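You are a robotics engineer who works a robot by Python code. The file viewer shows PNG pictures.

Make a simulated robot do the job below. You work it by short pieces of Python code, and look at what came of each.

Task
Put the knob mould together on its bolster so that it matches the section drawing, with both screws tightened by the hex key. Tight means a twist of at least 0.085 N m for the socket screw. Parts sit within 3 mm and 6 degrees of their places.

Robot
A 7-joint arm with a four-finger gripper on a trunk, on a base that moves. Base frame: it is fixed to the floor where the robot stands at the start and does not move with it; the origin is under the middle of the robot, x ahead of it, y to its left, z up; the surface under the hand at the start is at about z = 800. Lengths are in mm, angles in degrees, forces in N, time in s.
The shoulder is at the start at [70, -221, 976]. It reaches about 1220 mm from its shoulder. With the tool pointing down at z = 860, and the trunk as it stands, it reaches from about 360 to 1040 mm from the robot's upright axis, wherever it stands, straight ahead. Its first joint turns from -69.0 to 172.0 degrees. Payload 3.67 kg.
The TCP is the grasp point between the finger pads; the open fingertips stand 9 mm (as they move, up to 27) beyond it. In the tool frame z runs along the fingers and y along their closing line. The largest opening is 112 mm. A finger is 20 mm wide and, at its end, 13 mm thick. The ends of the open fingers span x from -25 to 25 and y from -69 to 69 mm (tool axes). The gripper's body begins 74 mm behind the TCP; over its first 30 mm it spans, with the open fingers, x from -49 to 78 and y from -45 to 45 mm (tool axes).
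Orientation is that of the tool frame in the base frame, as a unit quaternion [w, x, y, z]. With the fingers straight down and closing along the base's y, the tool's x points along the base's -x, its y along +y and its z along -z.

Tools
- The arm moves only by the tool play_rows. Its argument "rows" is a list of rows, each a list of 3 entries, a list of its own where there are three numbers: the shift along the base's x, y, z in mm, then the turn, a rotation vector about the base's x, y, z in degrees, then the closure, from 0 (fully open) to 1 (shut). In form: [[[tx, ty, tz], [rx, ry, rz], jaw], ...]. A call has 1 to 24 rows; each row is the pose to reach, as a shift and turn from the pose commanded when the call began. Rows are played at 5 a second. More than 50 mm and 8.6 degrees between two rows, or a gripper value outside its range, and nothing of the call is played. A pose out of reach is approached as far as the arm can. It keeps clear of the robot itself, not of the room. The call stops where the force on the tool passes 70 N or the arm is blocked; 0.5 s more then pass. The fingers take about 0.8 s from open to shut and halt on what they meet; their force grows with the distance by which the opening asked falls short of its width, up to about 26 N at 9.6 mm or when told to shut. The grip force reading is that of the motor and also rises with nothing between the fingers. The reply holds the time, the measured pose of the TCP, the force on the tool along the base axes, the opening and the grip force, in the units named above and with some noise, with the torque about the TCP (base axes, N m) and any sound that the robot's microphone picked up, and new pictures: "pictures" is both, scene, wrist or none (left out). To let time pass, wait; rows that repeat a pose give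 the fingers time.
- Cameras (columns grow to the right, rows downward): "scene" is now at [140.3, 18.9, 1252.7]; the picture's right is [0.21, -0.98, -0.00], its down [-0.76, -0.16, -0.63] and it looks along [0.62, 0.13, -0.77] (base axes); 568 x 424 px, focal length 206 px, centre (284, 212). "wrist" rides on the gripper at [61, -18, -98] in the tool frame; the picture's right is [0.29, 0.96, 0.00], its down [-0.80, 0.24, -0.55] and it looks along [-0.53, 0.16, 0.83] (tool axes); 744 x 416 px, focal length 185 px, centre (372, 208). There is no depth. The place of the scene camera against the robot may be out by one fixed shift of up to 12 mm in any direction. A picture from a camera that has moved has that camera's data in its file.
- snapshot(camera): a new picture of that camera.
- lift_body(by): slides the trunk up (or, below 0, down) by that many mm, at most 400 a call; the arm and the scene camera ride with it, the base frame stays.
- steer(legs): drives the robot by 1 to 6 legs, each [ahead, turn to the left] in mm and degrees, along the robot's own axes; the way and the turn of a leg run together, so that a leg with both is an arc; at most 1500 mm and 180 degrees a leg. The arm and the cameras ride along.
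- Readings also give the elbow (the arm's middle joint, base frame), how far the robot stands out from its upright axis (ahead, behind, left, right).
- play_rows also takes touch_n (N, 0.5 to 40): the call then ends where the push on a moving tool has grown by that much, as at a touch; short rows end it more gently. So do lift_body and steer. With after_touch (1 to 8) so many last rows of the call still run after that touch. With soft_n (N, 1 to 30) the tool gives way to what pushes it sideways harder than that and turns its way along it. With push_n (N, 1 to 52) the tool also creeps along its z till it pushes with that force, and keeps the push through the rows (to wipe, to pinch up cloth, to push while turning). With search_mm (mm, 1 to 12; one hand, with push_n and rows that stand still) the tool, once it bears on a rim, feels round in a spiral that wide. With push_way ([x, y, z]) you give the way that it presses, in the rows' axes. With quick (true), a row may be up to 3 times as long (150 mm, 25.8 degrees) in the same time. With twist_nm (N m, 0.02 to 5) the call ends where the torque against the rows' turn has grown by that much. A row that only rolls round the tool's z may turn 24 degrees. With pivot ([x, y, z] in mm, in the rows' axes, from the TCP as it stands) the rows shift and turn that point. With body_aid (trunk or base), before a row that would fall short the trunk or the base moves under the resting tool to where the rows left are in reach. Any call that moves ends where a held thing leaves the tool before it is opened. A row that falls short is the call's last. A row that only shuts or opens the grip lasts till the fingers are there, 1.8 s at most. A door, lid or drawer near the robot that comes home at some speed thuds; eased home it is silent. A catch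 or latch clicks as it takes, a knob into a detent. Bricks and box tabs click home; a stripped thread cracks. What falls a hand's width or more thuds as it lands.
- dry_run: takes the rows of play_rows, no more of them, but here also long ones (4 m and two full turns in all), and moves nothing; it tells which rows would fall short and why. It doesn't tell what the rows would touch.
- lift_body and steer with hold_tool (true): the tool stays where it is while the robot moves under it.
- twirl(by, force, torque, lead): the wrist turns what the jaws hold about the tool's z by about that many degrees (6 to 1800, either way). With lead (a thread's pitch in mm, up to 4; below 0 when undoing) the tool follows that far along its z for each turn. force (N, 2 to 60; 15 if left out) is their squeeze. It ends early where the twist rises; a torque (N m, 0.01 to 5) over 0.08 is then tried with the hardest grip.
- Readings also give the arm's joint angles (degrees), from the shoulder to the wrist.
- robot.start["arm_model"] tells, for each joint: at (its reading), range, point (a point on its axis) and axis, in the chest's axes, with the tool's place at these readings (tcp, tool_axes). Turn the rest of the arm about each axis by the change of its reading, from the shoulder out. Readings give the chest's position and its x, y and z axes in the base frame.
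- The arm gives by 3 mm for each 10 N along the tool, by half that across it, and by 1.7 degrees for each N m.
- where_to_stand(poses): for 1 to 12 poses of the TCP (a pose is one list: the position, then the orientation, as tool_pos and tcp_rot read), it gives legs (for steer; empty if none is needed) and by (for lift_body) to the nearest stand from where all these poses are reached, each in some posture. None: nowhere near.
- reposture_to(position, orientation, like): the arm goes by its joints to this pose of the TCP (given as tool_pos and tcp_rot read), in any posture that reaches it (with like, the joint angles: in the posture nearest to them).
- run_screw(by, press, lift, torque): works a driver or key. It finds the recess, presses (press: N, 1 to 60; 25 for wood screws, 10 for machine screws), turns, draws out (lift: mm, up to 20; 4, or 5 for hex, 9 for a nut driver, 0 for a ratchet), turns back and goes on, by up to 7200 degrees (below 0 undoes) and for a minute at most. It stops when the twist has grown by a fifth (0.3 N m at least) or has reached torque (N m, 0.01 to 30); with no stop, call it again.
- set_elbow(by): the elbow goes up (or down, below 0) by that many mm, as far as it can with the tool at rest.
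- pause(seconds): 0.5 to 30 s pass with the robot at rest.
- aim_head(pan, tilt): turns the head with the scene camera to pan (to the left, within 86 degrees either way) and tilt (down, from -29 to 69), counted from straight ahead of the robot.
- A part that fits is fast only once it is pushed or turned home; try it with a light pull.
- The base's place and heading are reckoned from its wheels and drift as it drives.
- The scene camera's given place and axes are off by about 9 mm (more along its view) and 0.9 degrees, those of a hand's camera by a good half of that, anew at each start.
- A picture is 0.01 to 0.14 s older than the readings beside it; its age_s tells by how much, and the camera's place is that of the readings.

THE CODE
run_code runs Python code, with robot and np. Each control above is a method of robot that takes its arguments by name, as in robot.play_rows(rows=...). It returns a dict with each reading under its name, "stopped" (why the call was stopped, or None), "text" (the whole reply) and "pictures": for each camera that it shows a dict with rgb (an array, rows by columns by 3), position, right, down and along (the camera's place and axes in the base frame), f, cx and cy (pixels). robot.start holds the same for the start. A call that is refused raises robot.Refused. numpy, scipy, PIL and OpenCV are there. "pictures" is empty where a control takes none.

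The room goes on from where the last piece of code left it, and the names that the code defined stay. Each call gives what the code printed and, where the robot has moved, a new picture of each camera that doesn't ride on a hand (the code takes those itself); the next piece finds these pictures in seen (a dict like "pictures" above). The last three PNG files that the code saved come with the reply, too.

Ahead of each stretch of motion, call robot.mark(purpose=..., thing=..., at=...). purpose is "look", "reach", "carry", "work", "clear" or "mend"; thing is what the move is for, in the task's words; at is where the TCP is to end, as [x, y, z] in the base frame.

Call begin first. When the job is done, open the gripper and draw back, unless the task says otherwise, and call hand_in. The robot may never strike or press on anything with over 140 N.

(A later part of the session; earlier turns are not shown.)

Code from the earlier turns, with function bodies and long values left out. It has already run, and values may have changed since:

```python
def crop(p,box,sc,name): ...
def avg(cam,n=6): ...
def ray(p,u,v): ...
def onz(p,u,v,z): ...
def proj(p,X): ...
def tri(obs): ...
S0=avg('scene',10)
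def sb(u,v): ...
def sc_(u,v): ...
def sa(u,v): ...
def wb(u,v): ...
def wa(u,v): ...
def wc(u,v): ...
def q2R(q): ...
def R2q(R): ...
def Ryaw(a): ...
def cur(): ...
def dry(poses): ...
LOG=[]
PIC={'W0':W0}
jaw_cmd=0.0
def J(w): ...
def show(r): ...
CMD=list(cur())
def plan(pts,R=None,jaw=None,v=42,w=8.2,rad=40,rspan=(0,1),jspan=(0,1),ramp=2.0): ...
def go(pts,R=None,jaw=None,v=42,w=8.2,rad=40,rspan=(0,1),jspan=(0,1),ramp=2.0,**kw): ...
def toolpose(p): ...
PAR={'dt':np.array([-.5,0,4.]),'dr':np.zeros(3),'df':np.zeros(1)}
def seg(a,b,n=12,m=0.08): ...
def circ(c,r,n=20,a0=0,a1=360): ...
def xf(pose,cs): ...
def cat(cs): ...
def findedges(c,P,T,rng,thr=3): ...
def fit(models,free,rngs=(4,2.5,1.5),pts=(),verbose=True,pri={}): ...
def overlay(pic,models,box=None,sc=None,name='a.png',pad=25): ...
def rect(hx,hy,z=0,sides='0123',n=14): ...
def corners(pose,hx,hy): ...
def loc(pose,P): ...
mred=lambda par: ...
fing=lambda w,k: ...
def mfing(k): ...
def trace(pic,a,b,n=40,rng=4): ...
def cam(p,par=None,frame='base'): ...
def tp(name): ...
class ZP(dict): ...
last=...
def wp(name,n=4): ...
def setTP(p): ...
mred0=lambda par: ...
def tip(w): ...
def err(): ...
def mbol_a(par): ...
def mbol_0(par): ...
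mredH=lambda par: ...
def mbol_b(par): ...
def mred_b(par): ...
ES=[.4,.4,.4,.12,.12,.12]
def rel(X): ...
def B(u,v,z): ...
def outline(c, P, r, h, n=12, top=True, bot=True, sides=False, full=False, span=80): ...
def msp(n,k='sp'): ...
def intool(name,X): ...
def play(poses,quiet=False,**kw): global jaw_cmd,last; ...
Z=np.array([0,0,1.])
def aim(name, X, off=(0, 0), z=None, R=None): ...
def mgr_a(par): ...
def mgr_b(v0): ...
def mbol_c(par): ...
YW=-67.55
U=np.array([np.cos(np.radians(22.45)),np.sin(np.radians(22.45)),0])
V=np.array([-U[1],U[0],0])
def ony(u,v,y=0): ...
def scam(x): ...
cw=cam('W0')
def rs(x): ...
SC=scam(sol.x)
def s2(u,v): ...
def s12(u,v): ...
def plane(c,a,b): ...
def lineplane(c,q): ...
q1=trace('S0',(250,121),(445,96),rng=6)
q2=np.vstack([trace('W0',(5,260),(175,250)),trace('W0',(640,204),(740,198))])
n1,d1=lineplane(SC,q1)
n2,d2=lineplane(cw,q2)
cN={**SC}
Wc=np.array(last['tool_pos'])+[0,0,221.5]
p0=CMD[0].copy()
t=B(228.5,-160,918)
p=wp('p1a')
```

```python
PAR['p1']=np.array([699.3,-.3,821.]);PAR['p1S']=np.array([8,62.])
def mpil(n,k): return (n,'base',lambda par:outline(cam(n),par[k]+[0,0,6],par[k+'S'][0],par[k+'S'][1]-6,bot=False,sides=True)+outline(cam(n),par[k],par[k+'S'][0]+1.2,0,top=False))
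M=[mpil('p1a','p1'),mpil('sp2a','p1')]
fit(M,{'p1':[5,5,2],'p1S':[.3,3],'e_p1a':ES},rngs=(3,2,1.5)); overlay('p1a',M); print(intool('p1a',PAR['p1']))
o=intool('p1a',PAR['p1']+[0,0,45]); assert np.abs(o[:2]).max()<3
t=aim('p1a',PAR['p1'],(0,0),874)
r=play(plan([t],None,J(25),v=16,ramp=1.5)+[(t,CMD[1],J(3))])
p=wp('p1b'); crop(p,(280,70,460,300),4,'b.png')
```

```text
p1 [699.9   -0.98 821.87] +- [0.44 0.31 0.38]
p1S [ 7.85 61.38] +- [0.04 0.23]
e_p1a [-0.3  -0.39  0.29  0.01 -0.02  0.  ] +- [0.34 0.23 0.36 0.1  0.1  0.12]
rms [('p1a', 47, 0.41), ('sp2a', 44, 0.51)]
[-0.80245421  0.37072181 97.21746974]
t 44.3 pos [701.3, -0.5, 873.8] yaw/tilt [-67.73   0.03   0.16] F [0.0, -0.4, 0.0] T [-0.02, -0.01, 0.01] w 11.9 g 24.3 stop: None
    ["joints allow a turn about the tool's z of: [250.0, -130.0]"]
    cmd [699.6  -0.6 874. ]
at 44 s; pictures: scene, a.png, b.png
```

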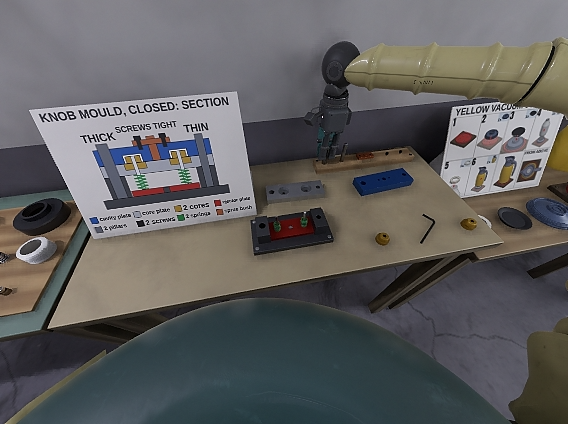

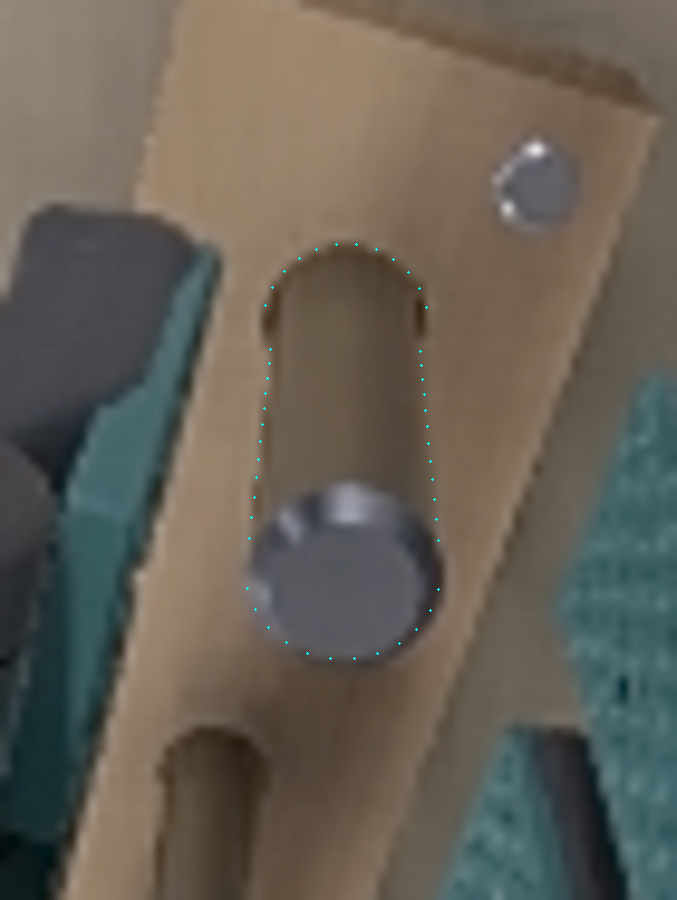

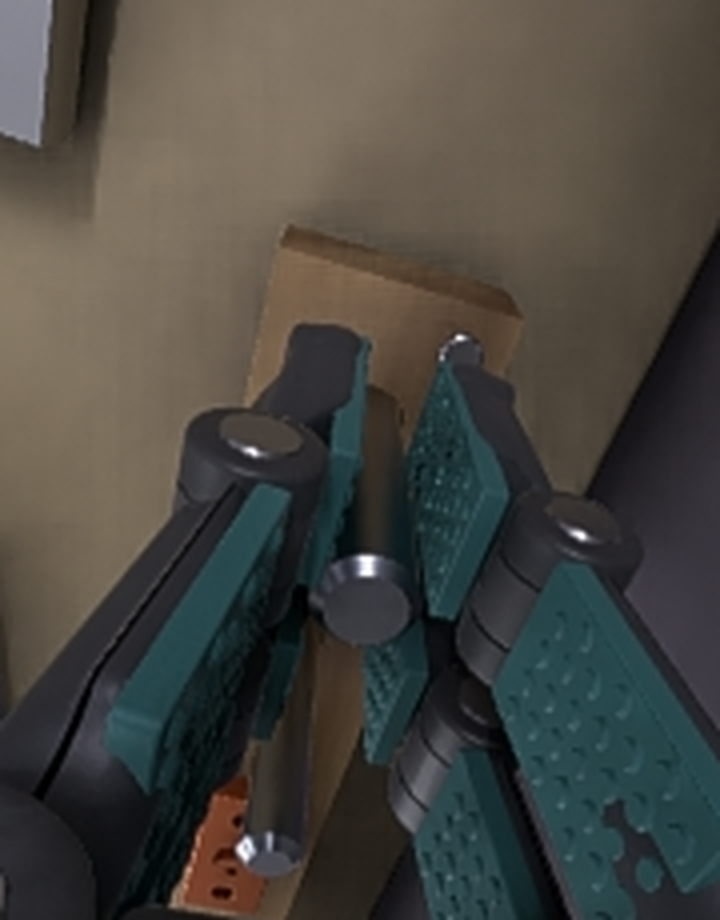

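```python
t=B(0,70,928); p0=CMD[0].copy()
robot.mark(purpose='carry',thing='thick pillar',at=[t[0],t[1],886])
r=go([[p0[0],p0[1],945],t+20*Z,t],rad=[35,18])
p=wp('p1c'); crop(p,(280,70,460,300),5,'a.png')
```

```text
t 47.2 pos [400.5, 123.8, 928.6] yaw/tilt [-67.73   0.    -0.  ] F [0.4, -0.3, -1.8] T [0.01, -0.03, -0.02] w 11.9 g 23.7 stop: None
    ["joints allow a turn about the tool's z of: [220.0, -180.0]"]
    cmd [400.2 124.9 928. ]
at 47 s; pictures: scene, a.png
```

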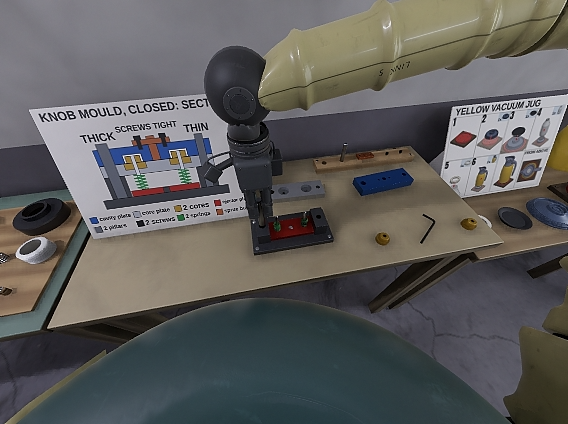

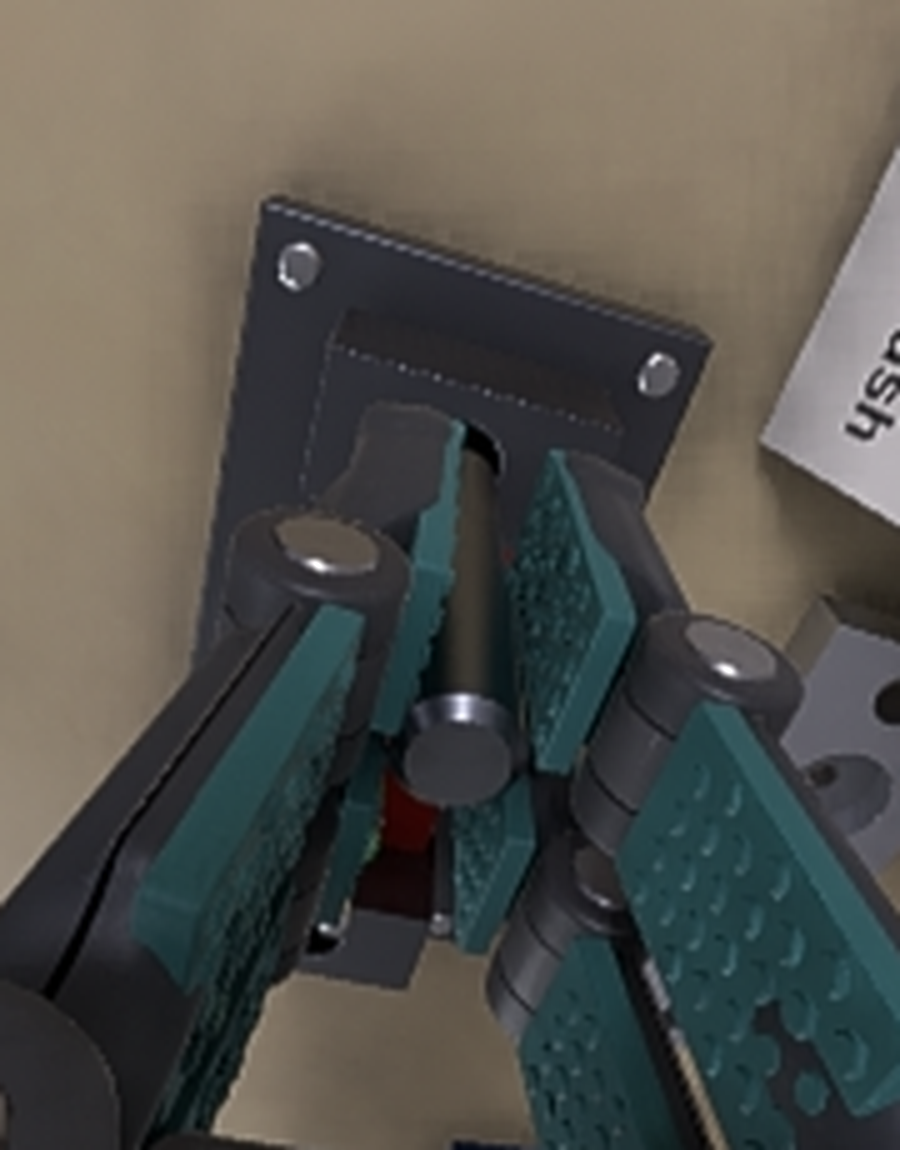

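```python
PAR['bolt']=np.array([40,90,4.5,-35.])
def mbolt(par): 
    a,b,r,z=par['bolt']; return xf(par['bol'],[circ((s*a,b,z),r,12) for s in(-1,1)])
fit([(k,'base',mbolt) for k in('sp1c','sp1d')],{'bolt':[2,2,1,1]},rngs=(3,2,1.5))
def mb_d(par):
    a,b,h,rl,rr,s=par['bolS']
    return xf(par['bol'],[seg((-a,b,-h),(-a,10,-h),14),seg((a,b,-h),(a,60,-h),10),circ((0,s,0),rl,8,20,95)])+mbolt(par)
M=[('p1c','base',mb_d),('p1c','base',mgr_b(10))]
fit(M,{'e_p1c':[.6,.6,.6,.13,.13,.13]},rngs=(2.5,1.5)); overlay('p1c',M)
print(intool('p1c',B(0,70,848.3)))
PAR['h1']=np.array([0,0,-10.,8]); fit([('p1c','tool',lambda par:[circ(par['h1'][:3],par['h1'][3],20)])],{'h1':[2,2,1,.05]})
```

```text
bolt [ 40.04  90.23   4.18 -33.58] +- [0.1  0.05 0.03 0.39]
rms [('sp1c', 24, 0.37), ('sp1d', 24, 0.44)]
e_p1c [-0.24  0.66 -0.64 -0.06 -0.   -0.04] +- [0.16 0.2  0.2  0.1  0.07 0.04]
rms [('p1c', 56, 0.25), ('p1c', 34, 0.12)]
[ 0.668353   -0.2755233  79.69266333]
h1 [  0.06   1.1  -11.37   8.03] +- [0.46 0.16 0.64 0.05]
rms [('p1c', 18, 0.73)]
at 47 s; pictures: a.png
```

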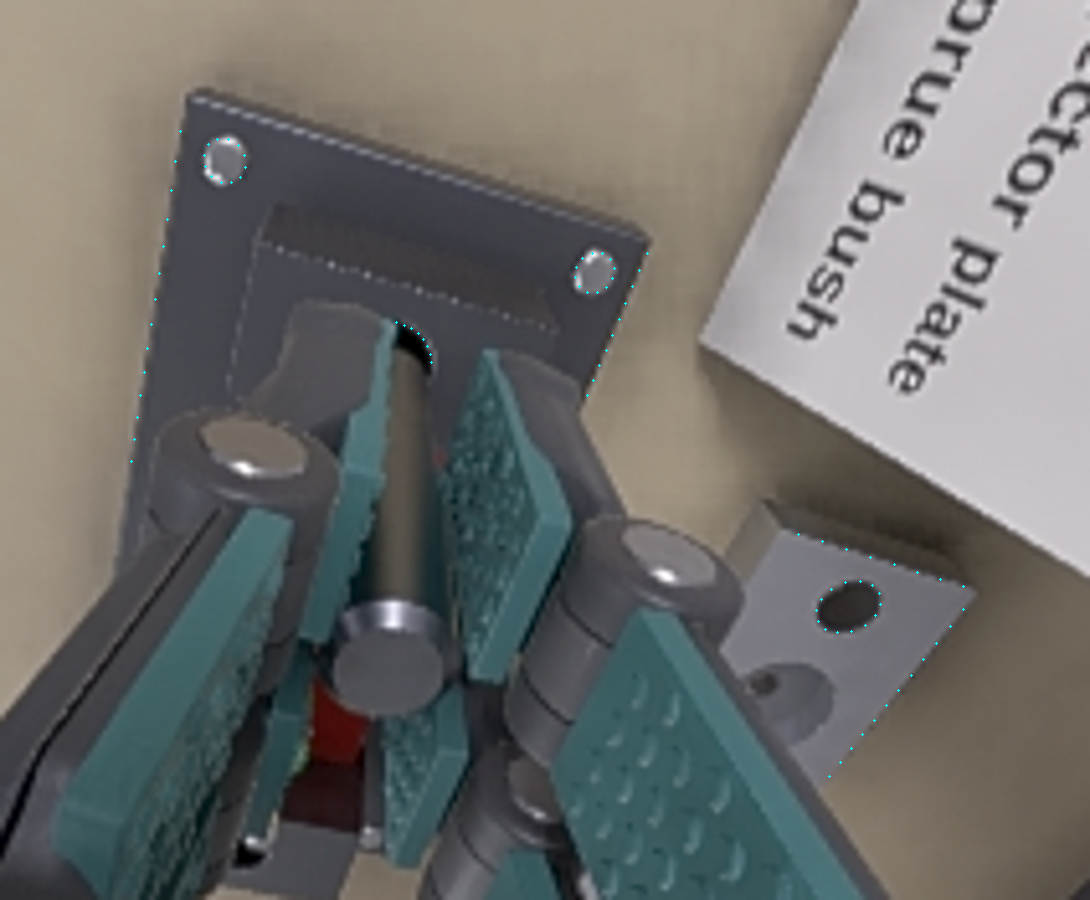

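```python
t=CMD[0]+.35*V-.3*U
r=go([[t[0],t[1],884]],v=5,touch_n=10)
p=wp('p1d'); crop(p,(280,70,460,300),4,'a.png')
```

```text
t 49.7 pos [399.1, 124.8, 885.5] yaw/tilt [-67.73  -0.16   0.03] F [1.2, -2.8, 1.8] T [-0.06, -0.06, 0.01] w 11.9 g 23.9 stop: None
    ["joints allow a turn about the tool's z of: [220.0, -180.0]"]
    cmd [399.7 125.2 884. ]
at 50 s; pictures: scene, a.png
```

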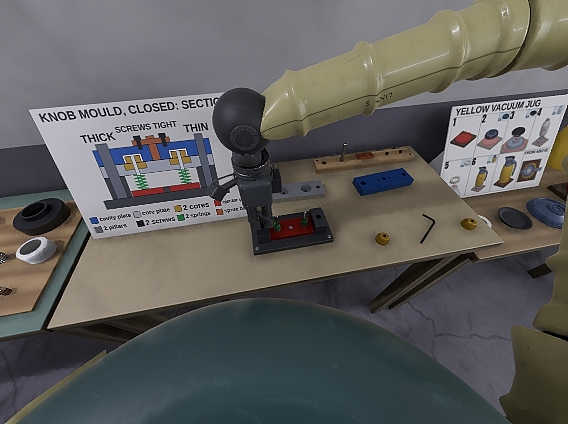

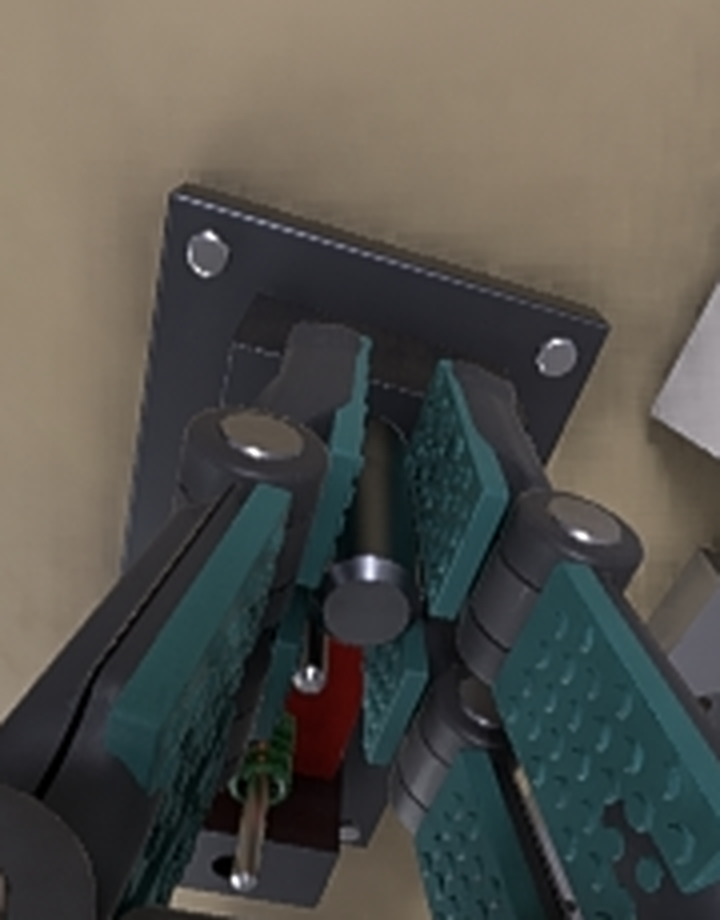

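```python
p0=CMD[0]-.35*V
robot.mark(purpose='work',thing='thick pillar',at=[p0[0],p0[1],884])
r=play([(p0-2*Z,CMD[1],jaw_cmd)])
assert r['wrist_force'][2]>4
robot.mark(purpose='clear',thing='thick pillar',at=[p0[0],p0[1],935])
r=play([(p0+Z,CMD[1],jaw_cmd),(p0+Z,CMD[1],J(28))],quiet=True)
t=B(228.8,-221,918)
robot.mark(purpose='reach',thing='thin pillar',at=[t[0],t[1],874])
r=go([[p0[0],p0[1],950],t+20*Z,t],rad=[22,20])
p=wp('p2a'); crop(p,(280,70,460,300),4,'b.png')
PAR['p2']=np.r_[t[:2],821.8];PAR['p2S']=np.array([6,61.4])
M=[mpil('p2a','p2'),mpil('sp2a','p2')]
fit(M,{'p2':[5,5,1],'p2S':[.3,1],'e_p2a':ES},rngs=(3,2,1.5)); overlay('p2a',M); print(intool('p2a',PAR['p2']))
```

```text
t 50.0 pos [399.1, 124.6, 885.4] yaw/tilt [-67.57  -0.16   0.03] F [1.2, -0.4, 6.8] T [0.0, -0.07, -0.01] w 11.9 g 24.2 stop: None
    ["joints allow a turn about the tool's z of: [220.0, -180.0]"]
    cmd [399.9 124.8 882. ]
t 54.5 pos [722.9, -55.9, 917.7] yaw/tilt [-67.73  -0.16   0.03] F [-0.2, -0.7, -0.2] T [0.03, 0.02, 0.04] w 27.7 g 0.0 stop: None
    ["joints allow a turn about the tool's z of: [250.0, -120.0]"]
    cmd [722.8 -56.6 918. ]
p2 [722.76 -56.52 821.84] +- [0.38 0.35 0.28]
p2S [ 5.78 62.54] +- [0.04 0.17]
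e_p2a [-0.07  0.06  0.13  0.07 -0.08  0.  ] +- [0.3  0.27 0.37 0.1  0.1  0.12]
rms [('p2a', 48, 0.32), ('sp2a', 43, 0.5)]
[-0.29367663 -0.80969571 95.27788888]
at 54 s; pictures: scene, b.png, a.png
```

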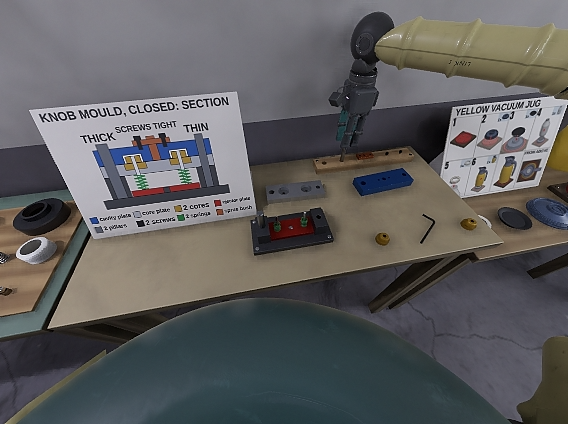

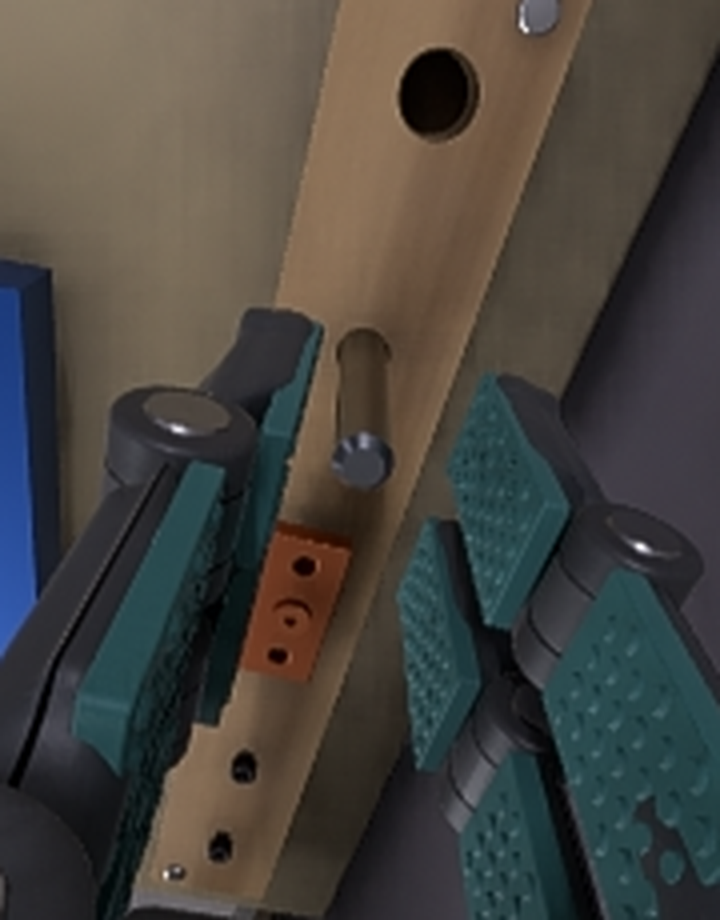

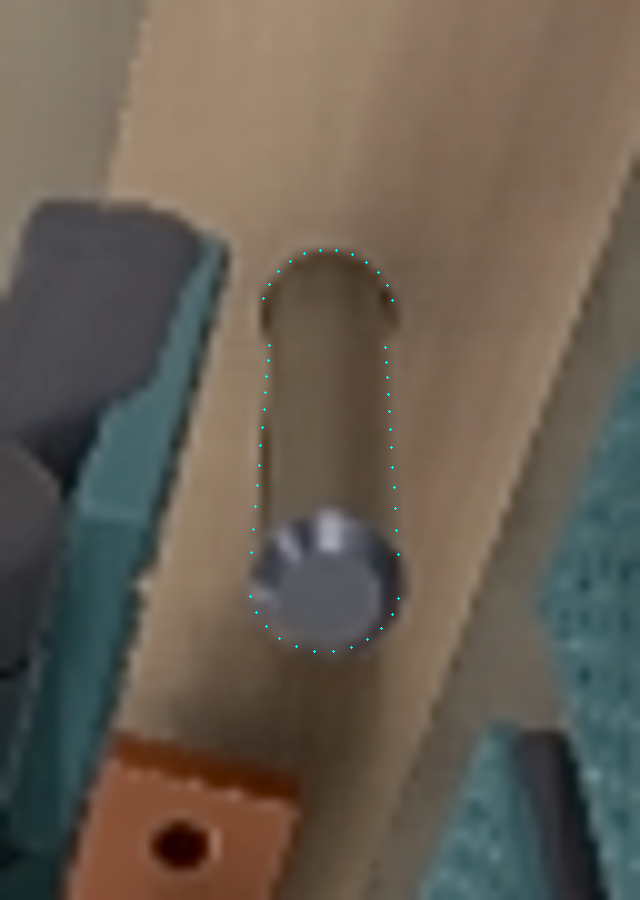

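```python
t=np.r_[PAR['p2'][:2]-.3*U[:2],874]
r=play(plan([t],None,J(21),v=16,ramp=1.5)+[(t,CMD[1],J(1.0))])
p=wp('p2b'); crop(p,(280,70,460,300),4,'b.png')
if 3.5<r['grip_width']<9:
    t=B(0,-70.1,928); p0=CMD[0].copy()
    robot.mark(purpose='carry',thing='thin pillar',at=[t[0],t[1],885])
    r=go([[p0[0],p0[1],945],t+20*Z,t],rad=[35,18])
    p=wp('p2c'); crop(p,(280,20,480,280),4,'a.png')
```

```text
t 56.3 pos [723.5, -56.0, 873.7] yaw/tilt [-67.57   0.    -0.  ] F [0.5, -0.9, -0.1] T [0.01, 0.02, 0.01] w 5.2 g 24.6 stop: None
    ["joints allow a turn about the tool's z of: [250.0, -120.0]"]
    cmd [722.5 -56.6 874. ]
t 58.9 pos [455.0, -4.7, 927.1] yaw/tilt [-67.57   0.    -0.  ] F [0.4, 0.7, -0.2] T [0.01, 0.03, -0.02] w 5.2 g 24.4 stop: None
    ["joints allow a turn about the tool's z of: [230.0, -160.0]"]
    cmd [453.7  -4.5 928. ]
at 59 s; pictures: scene, b.png, a.png
```

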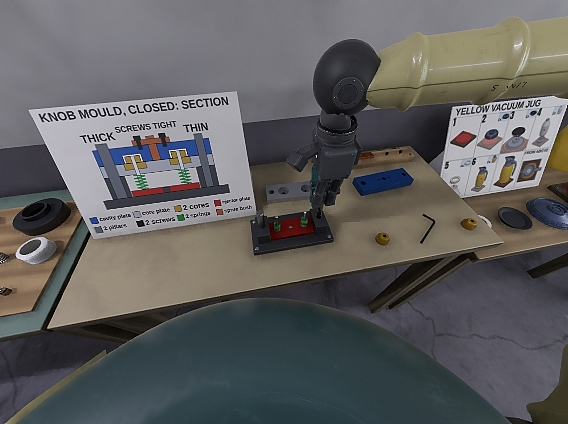

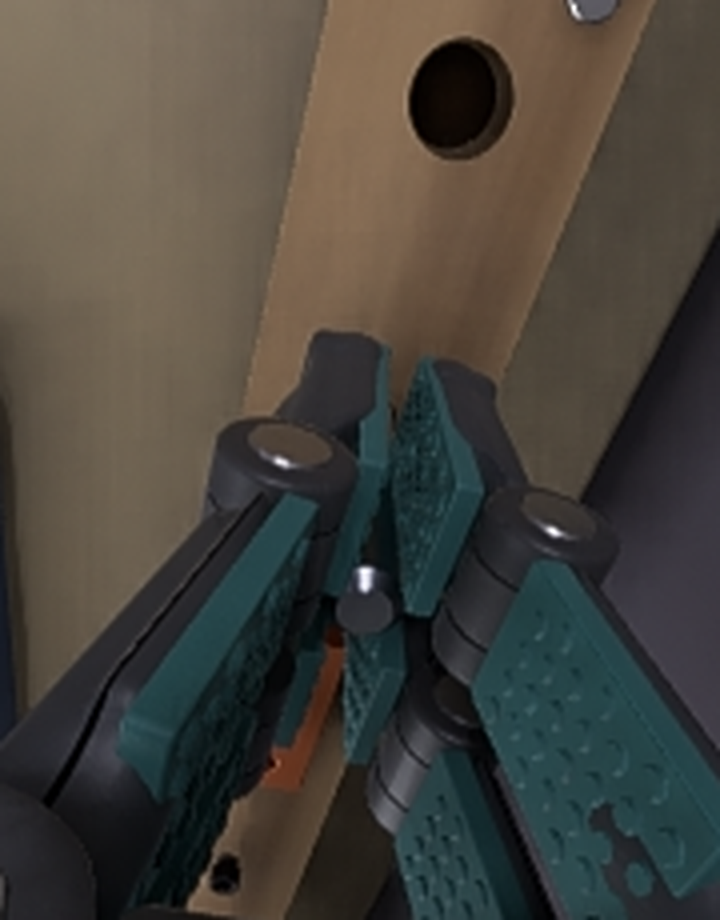

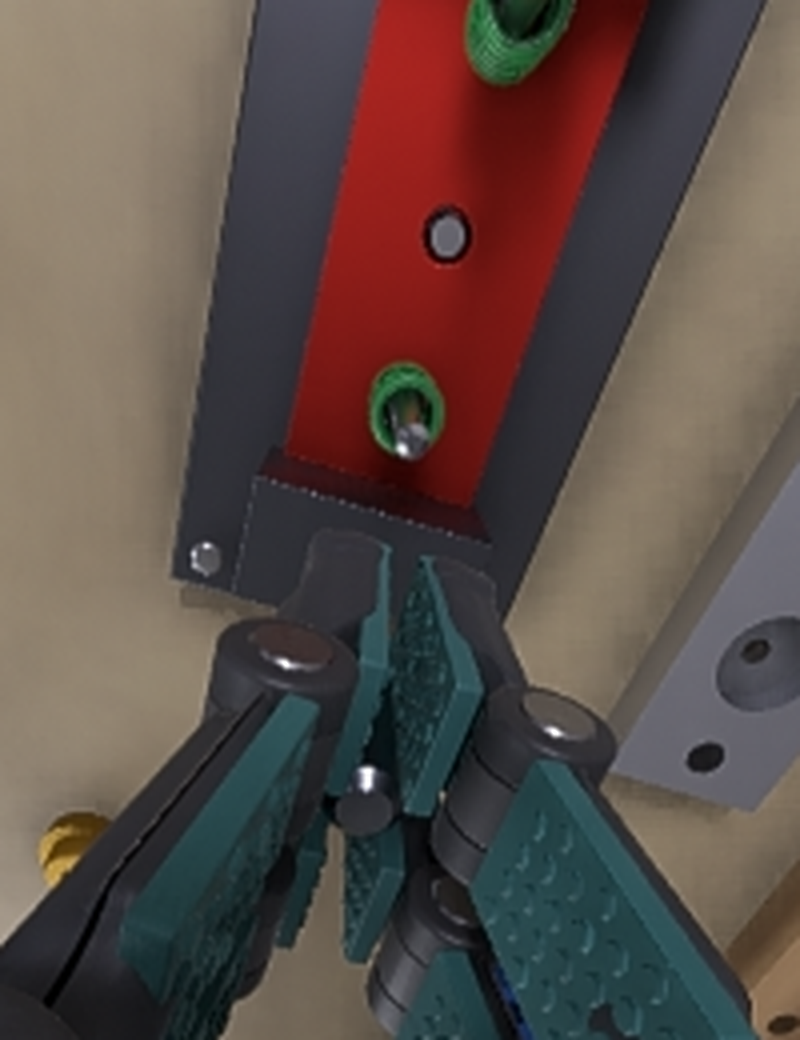

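```python
def mb_e(par):
    a,b,h,rl,rr,s=par['bolS']; ba,bb,br,bz=par['bolt']
    return xf(par['bol'],[seg((-a,40,-h),(-a,-b,-h),16),seg((a,40,-h),(a,-90,-h),16),circ((0,0,-26),3.5,12),circ((-ba,-bb,bz),br,10),seg((-a,-b,-h),(-35,-b,-h),4)])
def mgr_c(par):
    a,b,rl,rr,rp,rh,d=par['grS']
    return xf(par['gr'],[seg((a,b,0),(a,-b,0),16),seg((-20,-b,0),(a,-b,0),8),circ((0,70,0),rl,14),circ((0,-70,0),rr,10)])
M=[('p2c','base',mb_e),('p2c','base',mgr_c)]
fit(M,{'e_p2c':[.6,.6,.6,.13,.13,.13]},rngs=(2,1.2))
o=intool('p2c',B(0,-70,848.3)); print(o); assert np.abs(o[:2]).max()<1.6
t=CMD[0]+.5*o[0]*V+.5*o[1]*U
r=go([[t[0],t[1],882.5]],v=5,touch_n=10)
```

```text
e_p2c [ 0.7   0.01 -0.4  -0.04  0.09 -0.03] +- [0.15 0.17 0.16 0.07 0.07 0.03]
rms [('p2c', 58, 0.27), ('p2c', 48, 0.21)]
[ 0.90646666 -1.77395297 78.39515513]
Traceback (most recent call last):
  File "code40", line 10, in <module>
    o=intool('p2c',B(0,-70,848.3)); print(o); assert np.abs(o[:2]).max()<1.6
                                                     ^^^^^^^^^^^^^^^^^^^^^^^
AssertionError
at 59 s; pictures: none, as the robot has not moved
```

```python
t=CMD[0]+.5*o[0]*V+.5*o[1]*U
r=go([[t[0],t[1],924],[t[0],t[1],882.5]],v=5,rad=1,touch_n=10)
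```

```text
t 61.5 pos [453.1, -4.0, 885.8] yaw/tilt [-67.73  -0.1   -0.06] F [1.1, -1.7, 6.9] T [-0.12, 0.03, -0.01] w 5.2 g 24.5 stop: None
    ["joints allow a turn about the tool's z of: [230.0, -160.0]"]
    cmd [452.7  -4.4 882.5]
at 62 s; pictures: scene
```

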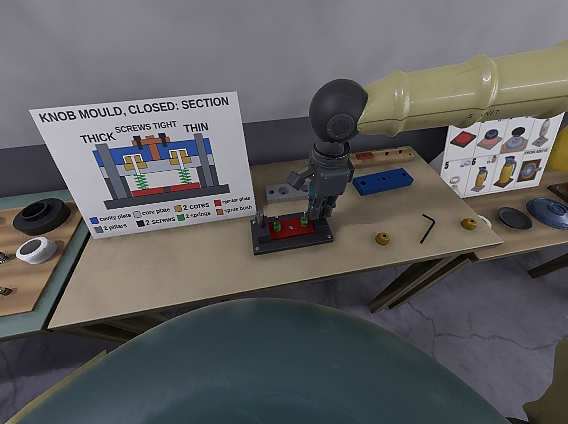

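```python
p0=CMD[0].copy()
robot.mark(purpose='clear',thing='thin pillar',at=[p0[0],p0[1],935])
r=play([(p0+2.5*Z,CMD[1],jaw_cmd),(p0+2.5*Z,CMD[1],J(26))],quiet=True)
g=PAR['gr']; t=np.r_[g[:2],827.5]; R=Ryaw(g[3]-90)
robot.mark(purpose='reach',thing='core plate',at=t.round(1).tolist())
r=go([[p0[0],p0[1],950],t+95*Z,t+20*Z],R,J(72),rad=[22,40],rspan=(.2,.8),jspan=(.1,.7))
p=wp('gra'); crop(p,(220,0,520,300),3.5,'a.png')
def mgr_h(k):
    def f(par):
        a,b,rl,rr,rp,rh,d=par['grS']
        return xf(par[k],[seg((a,b,0),(a,30,0),10),seg((-a,b,0),(-a,35,0),10),seg((a,-45,0),(a,-b,0),6),seg((-a,-50,0),(-a,-b,0),6),seg((-a,b,0),(a,b,0),8),seg((-a,-b,0),(a,-b,0),8),circ((0,70,0),rl,24),circ((0,-70,0),rr,14)])
    return f
fit([('gra','base',mgr_h('gr'))],{'e_gra':[1,1,1,.13,.13,.13]},rngs=(3,2,1.2)); print(intool('gra',g[:3]))
```

```text
t 64.4 pos [567.0, 74.5, 849.4] yaw/tilt [-70.46   0.16  -0.03] F [0.7, 0.4, -1.8] T [-0.01, -0.02, 0.0] w 71.5 g 0.1 stop: None
    ["joints allow a turn about the tool's z of: [230.0, -150.0]"]
    cmd [566.2  73.5 847.5]
e_gra [ 0.11 -0.3  -1.21 -0.   -0.04 -0.09] +- [0.08 0.07 0.09 0.07 0.12 0.03]
rms [('gra', 86, 0.16)]
[ 0.02190934 -0.46157537 31.17702027]
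at 64 s; pictures: scene, a.png
```

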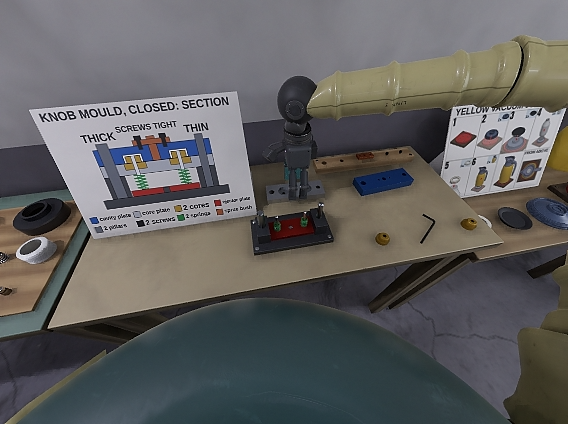

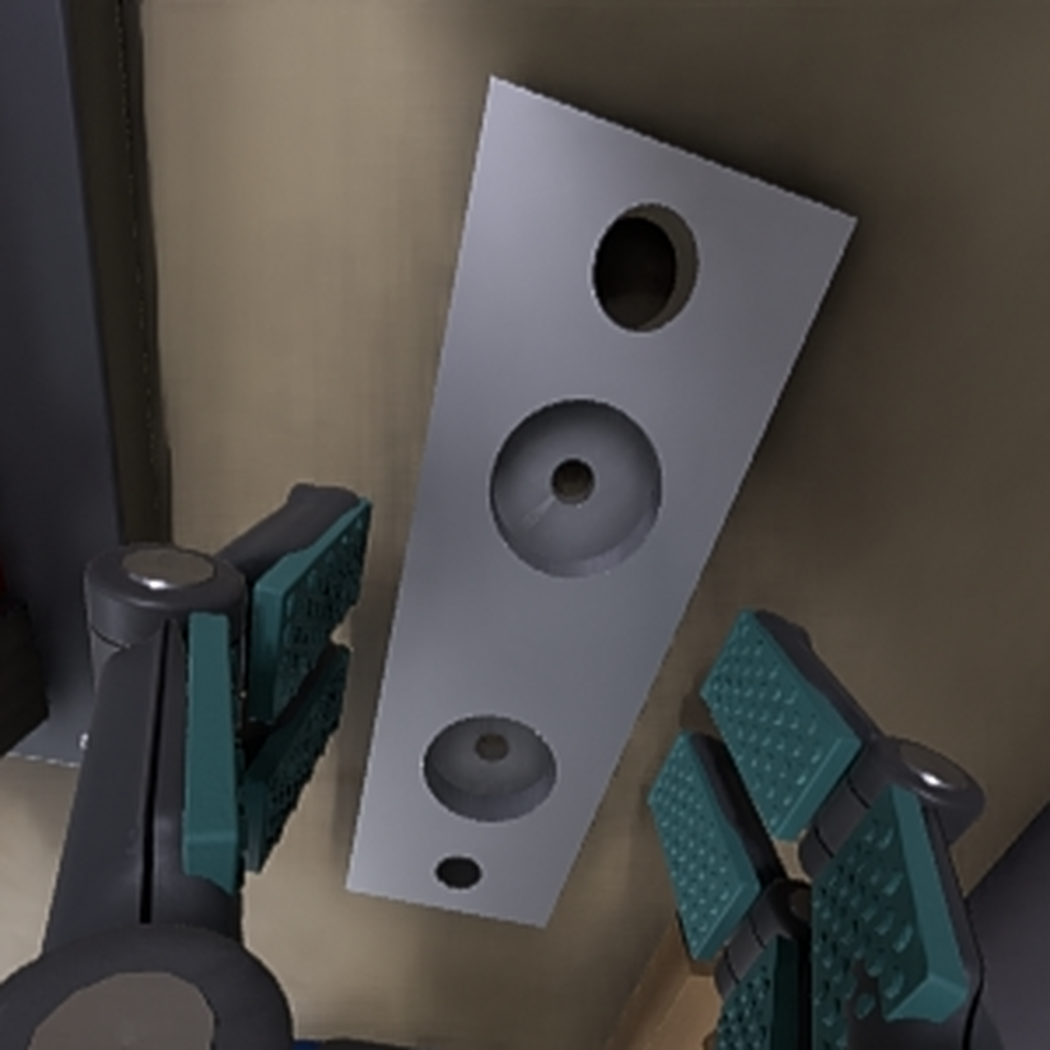

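```python
t=np.r_[g[:2],827.5]
r=play(plan([t],None,J(65),v=12,ramp=1.5)+[(t,CMD[1],J(46))])
assert 55<r['grip_width']<60
p=wp('grb')
t=B(-.4,0,933); p0=CMD[0].copy()
robot.mark(purpose='carry',thing='core plate',at=[t[0],t[1],877.5])
r=go([[p0[0],p0[1],950],t+17*Z,t],Ryaw(YW),rad=[60,15],v=36,rspan=(.2,.9))
p=wp('grc'); crop(p,(220,0,520,300),3.5,'a.png')
```

```text
t 66.0 pos [566.9, 73.1, 827.7] yaw/tilt [-70.46   0.19   0.13] F [-0.9, 0.0, 0.0] T [0.15, -0.07, 0.0] w 57.8 g 25.9 stop: None
    ["joints allow a turn about the tool's z of: [230.0, -150.0]"]
    cmd [566.2  73.5 827.5]
t 68.4 pos [426.0, 62.1, 933.0] yaw/tilt [-67.57   0.13   0.22] F [0.5, 0.1, -3.9] T [0.0, -0.01, 0.03] w 57.8 g 25.7 stop: None
    ["joints allow a turn about the tool's z of: [230.0, -170.0]"]
    cmd [426.5  60.1 933. ]
at 68 s; pictures: scene, a.png
```

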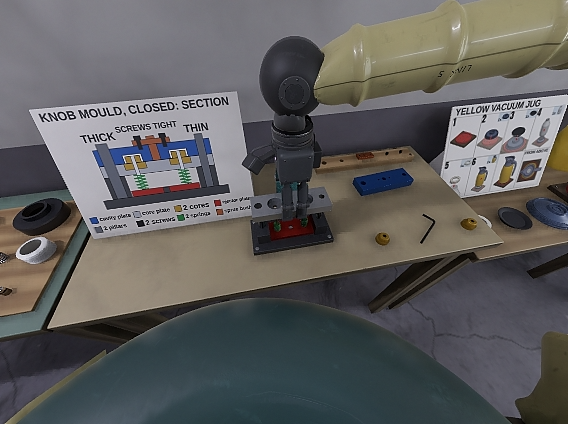

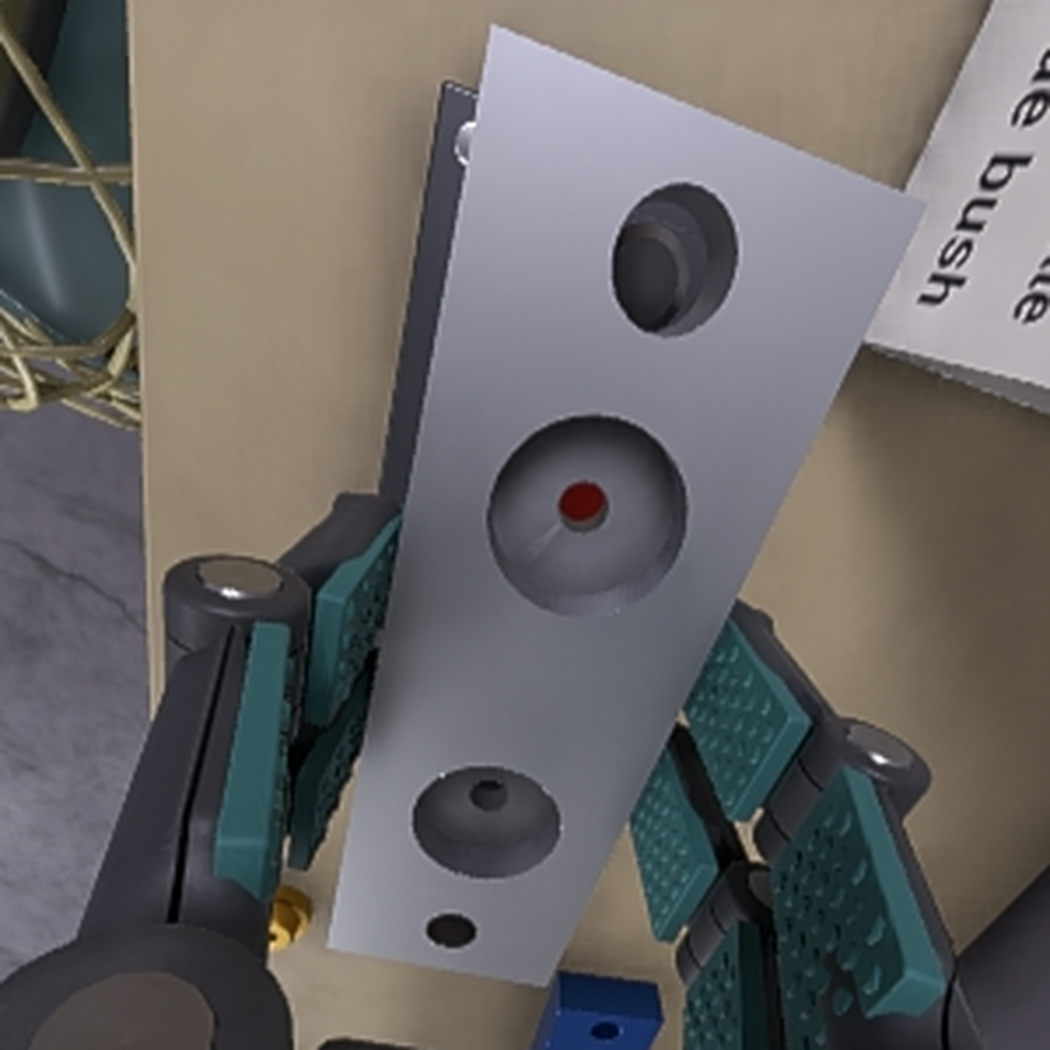

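```python
PAR['grH']=np.array([426.3,61,921.3,22.45,0,0]); PAR['ptop']=np.array([897.5,6.])
def mb_f(par):
    a,b,h,rl,rr,s=par['bolS']
    return xf(par['bol'],[seg((-a,b,-h),(-a,10,-h),16),seg((-a,b,-h),(-41,b,-h),4),circ((0,70,par['ptop'][0]-par['bol'][2]),par['ptop'][1],16,-50,130)])
M=[('grc','base',mgr_h('grH')),('grc','base',mb_f)]
fit(M,{'grH':[3,3,3,2,1,1],'e_grc':[.8,.8,.6,.13,.13,.13],'ptop':[.5,.3]},rngs=(3,2,1.2)); overlay('grc',M[1:],box=(335,10,445,150))
print(rel(PAR['grH'][:3]),PAR['grH'][3]-PAR['bol'][3],intool('grc',PAR['grH'][:3]),PIC['grc']['TP'][0]+PAR['e_grc'][:3]-CMD[0])
```

```text
grH [426.25  62.87 921.11  22.4    0.22   0.26] +- [0.16 0.15 0.49 0.1  0.12 0.24]
e_grc [ 0.41  0.84 -0.31  0.16 -0.05 -0.04] +- [0.17 0.16 0.49 0.09 0.09 0.1 ]
ptop [897.78   6.96] +- [0.48 0.09]
rms [('grc', 86, 0.22), ('grc', 34, 0.32)]
[  0.4018792    2.65855925 921.11076682] -0.06310124220082258 [ 0.37288955  0.0968111  11.28966887] [-0.21591822  2.31205967 -0.60215976]
at 68 s; pictures: a.png
```

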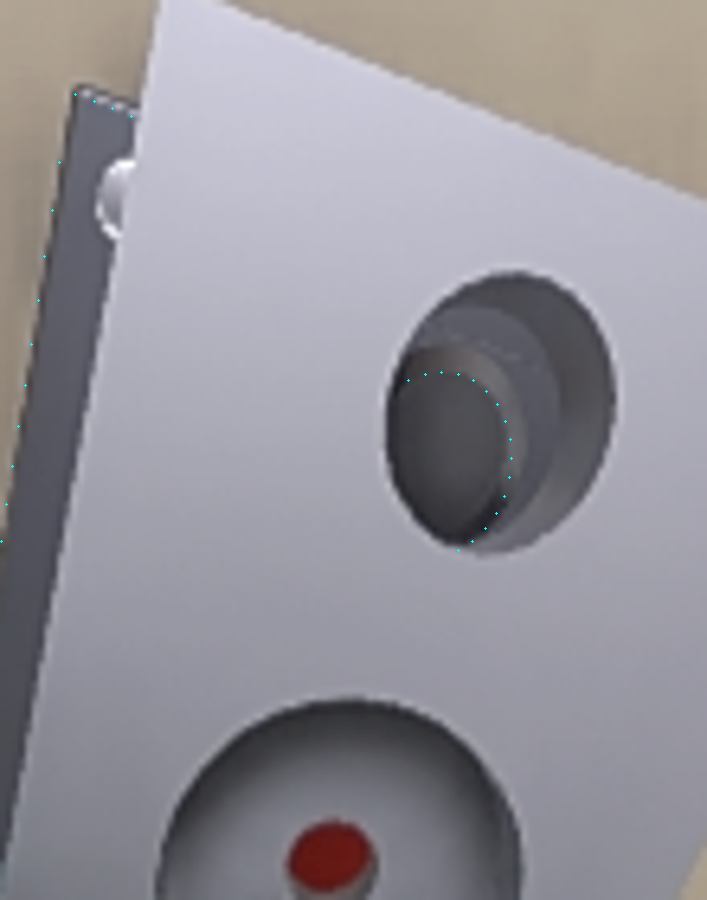

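```python
t=CMD[0]-1.8*V-3*Z
r=play([(t,CMD[1],jaw_cmd)])
p=wp('grd'); PAR['grH'][:3]+=-1.8*V-3*Z; PAR['ptop']=np.array([897.6,6.3])
M=[('grd','base',mgr_h('grH')),('grd','base',mb_f)]
fit(M,{'grH':[3,3,3,2,1,1],'e_grd':[.8,.8,.6,.13,.13,.13],'ptop':[.3,.1]},rngs=(3,2,1.2)); overlay('grd',M[1:],box=(335,10,445,150))
print(rel(PAR['grH'][:3]),PAR['grH'][3]-PAR['bol'][3],PIC['grd']['TP'][0]+PAR['e_grd'][:3]-CMD[0])
```

```text
t 68.9 pos [427.2, 58.3, 930.6] yaw/tilt [-67.57   0.13   0.22] F [0.0, 0.6, -3.9] T [0.0, 0.0, -0.01] w 57.8 g 25.7 stop: None
    ["joints allow a turn about the tool's z of: [230.0, -170.0]"]
    cmd [427.2  58.4 930. ]
grH [426.59  60.96 918.39  22.37  -0.14   0.38] +- [0.16 0.16 0.48 0.1  0.13 0.29]
e_grd [-0.51  1.05 -0.72  0.18  0.01 -0.04] +- [0.17 0.15 0.47 0.09 0.09 0.1 ]
ptop [897.86   6.7 ] +- [0.29 0.07]
rms [('grd', 65, 0.37), ('grd', 36, 0.53)]
[ -0.0182669   0.7639754 918.3873138] -0.08979692015340746 [-0.15051893  1.14015426 -0.60349651]
at 69 s; pictures: scene, a.png
```

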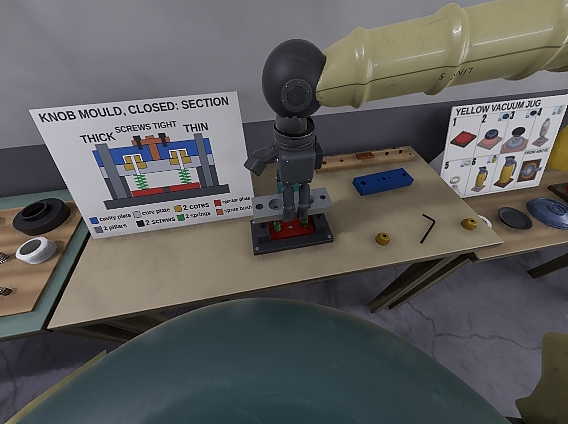

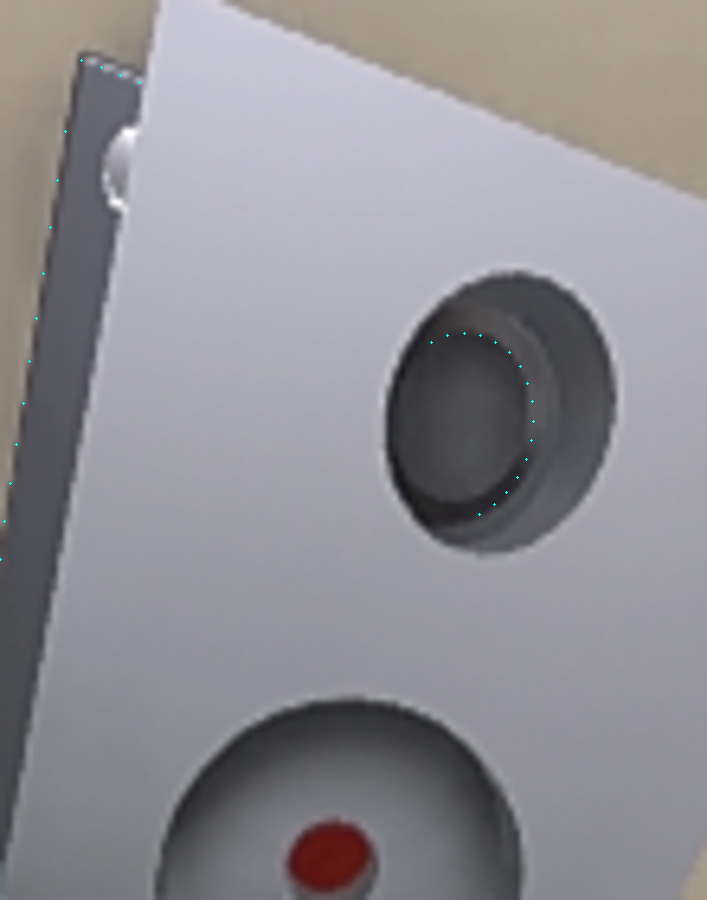

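```python
t=CMD[0]+.3*V
r=go([[t[0],t[1],875]],v=5,touch_n=14)
p=wp('gre'); crop(p,(220,0,520,300),3.5,'a.png')
```

```text
t 71.9 pos [427.3, 59.1, 878.0] yaw/tilt [-67.57   0.19   0.13] F [-0.4, 0.3, 0.8] T [-0.19, 0.06, -0.07] w 57.8 g 25.6 stop: None
    ["joints allow a turn about the tool's z of: [230.0, -170.0]"]
    cmd [427.1  58.7 875. ]
at 72 s; pictures: scene, a.png
```

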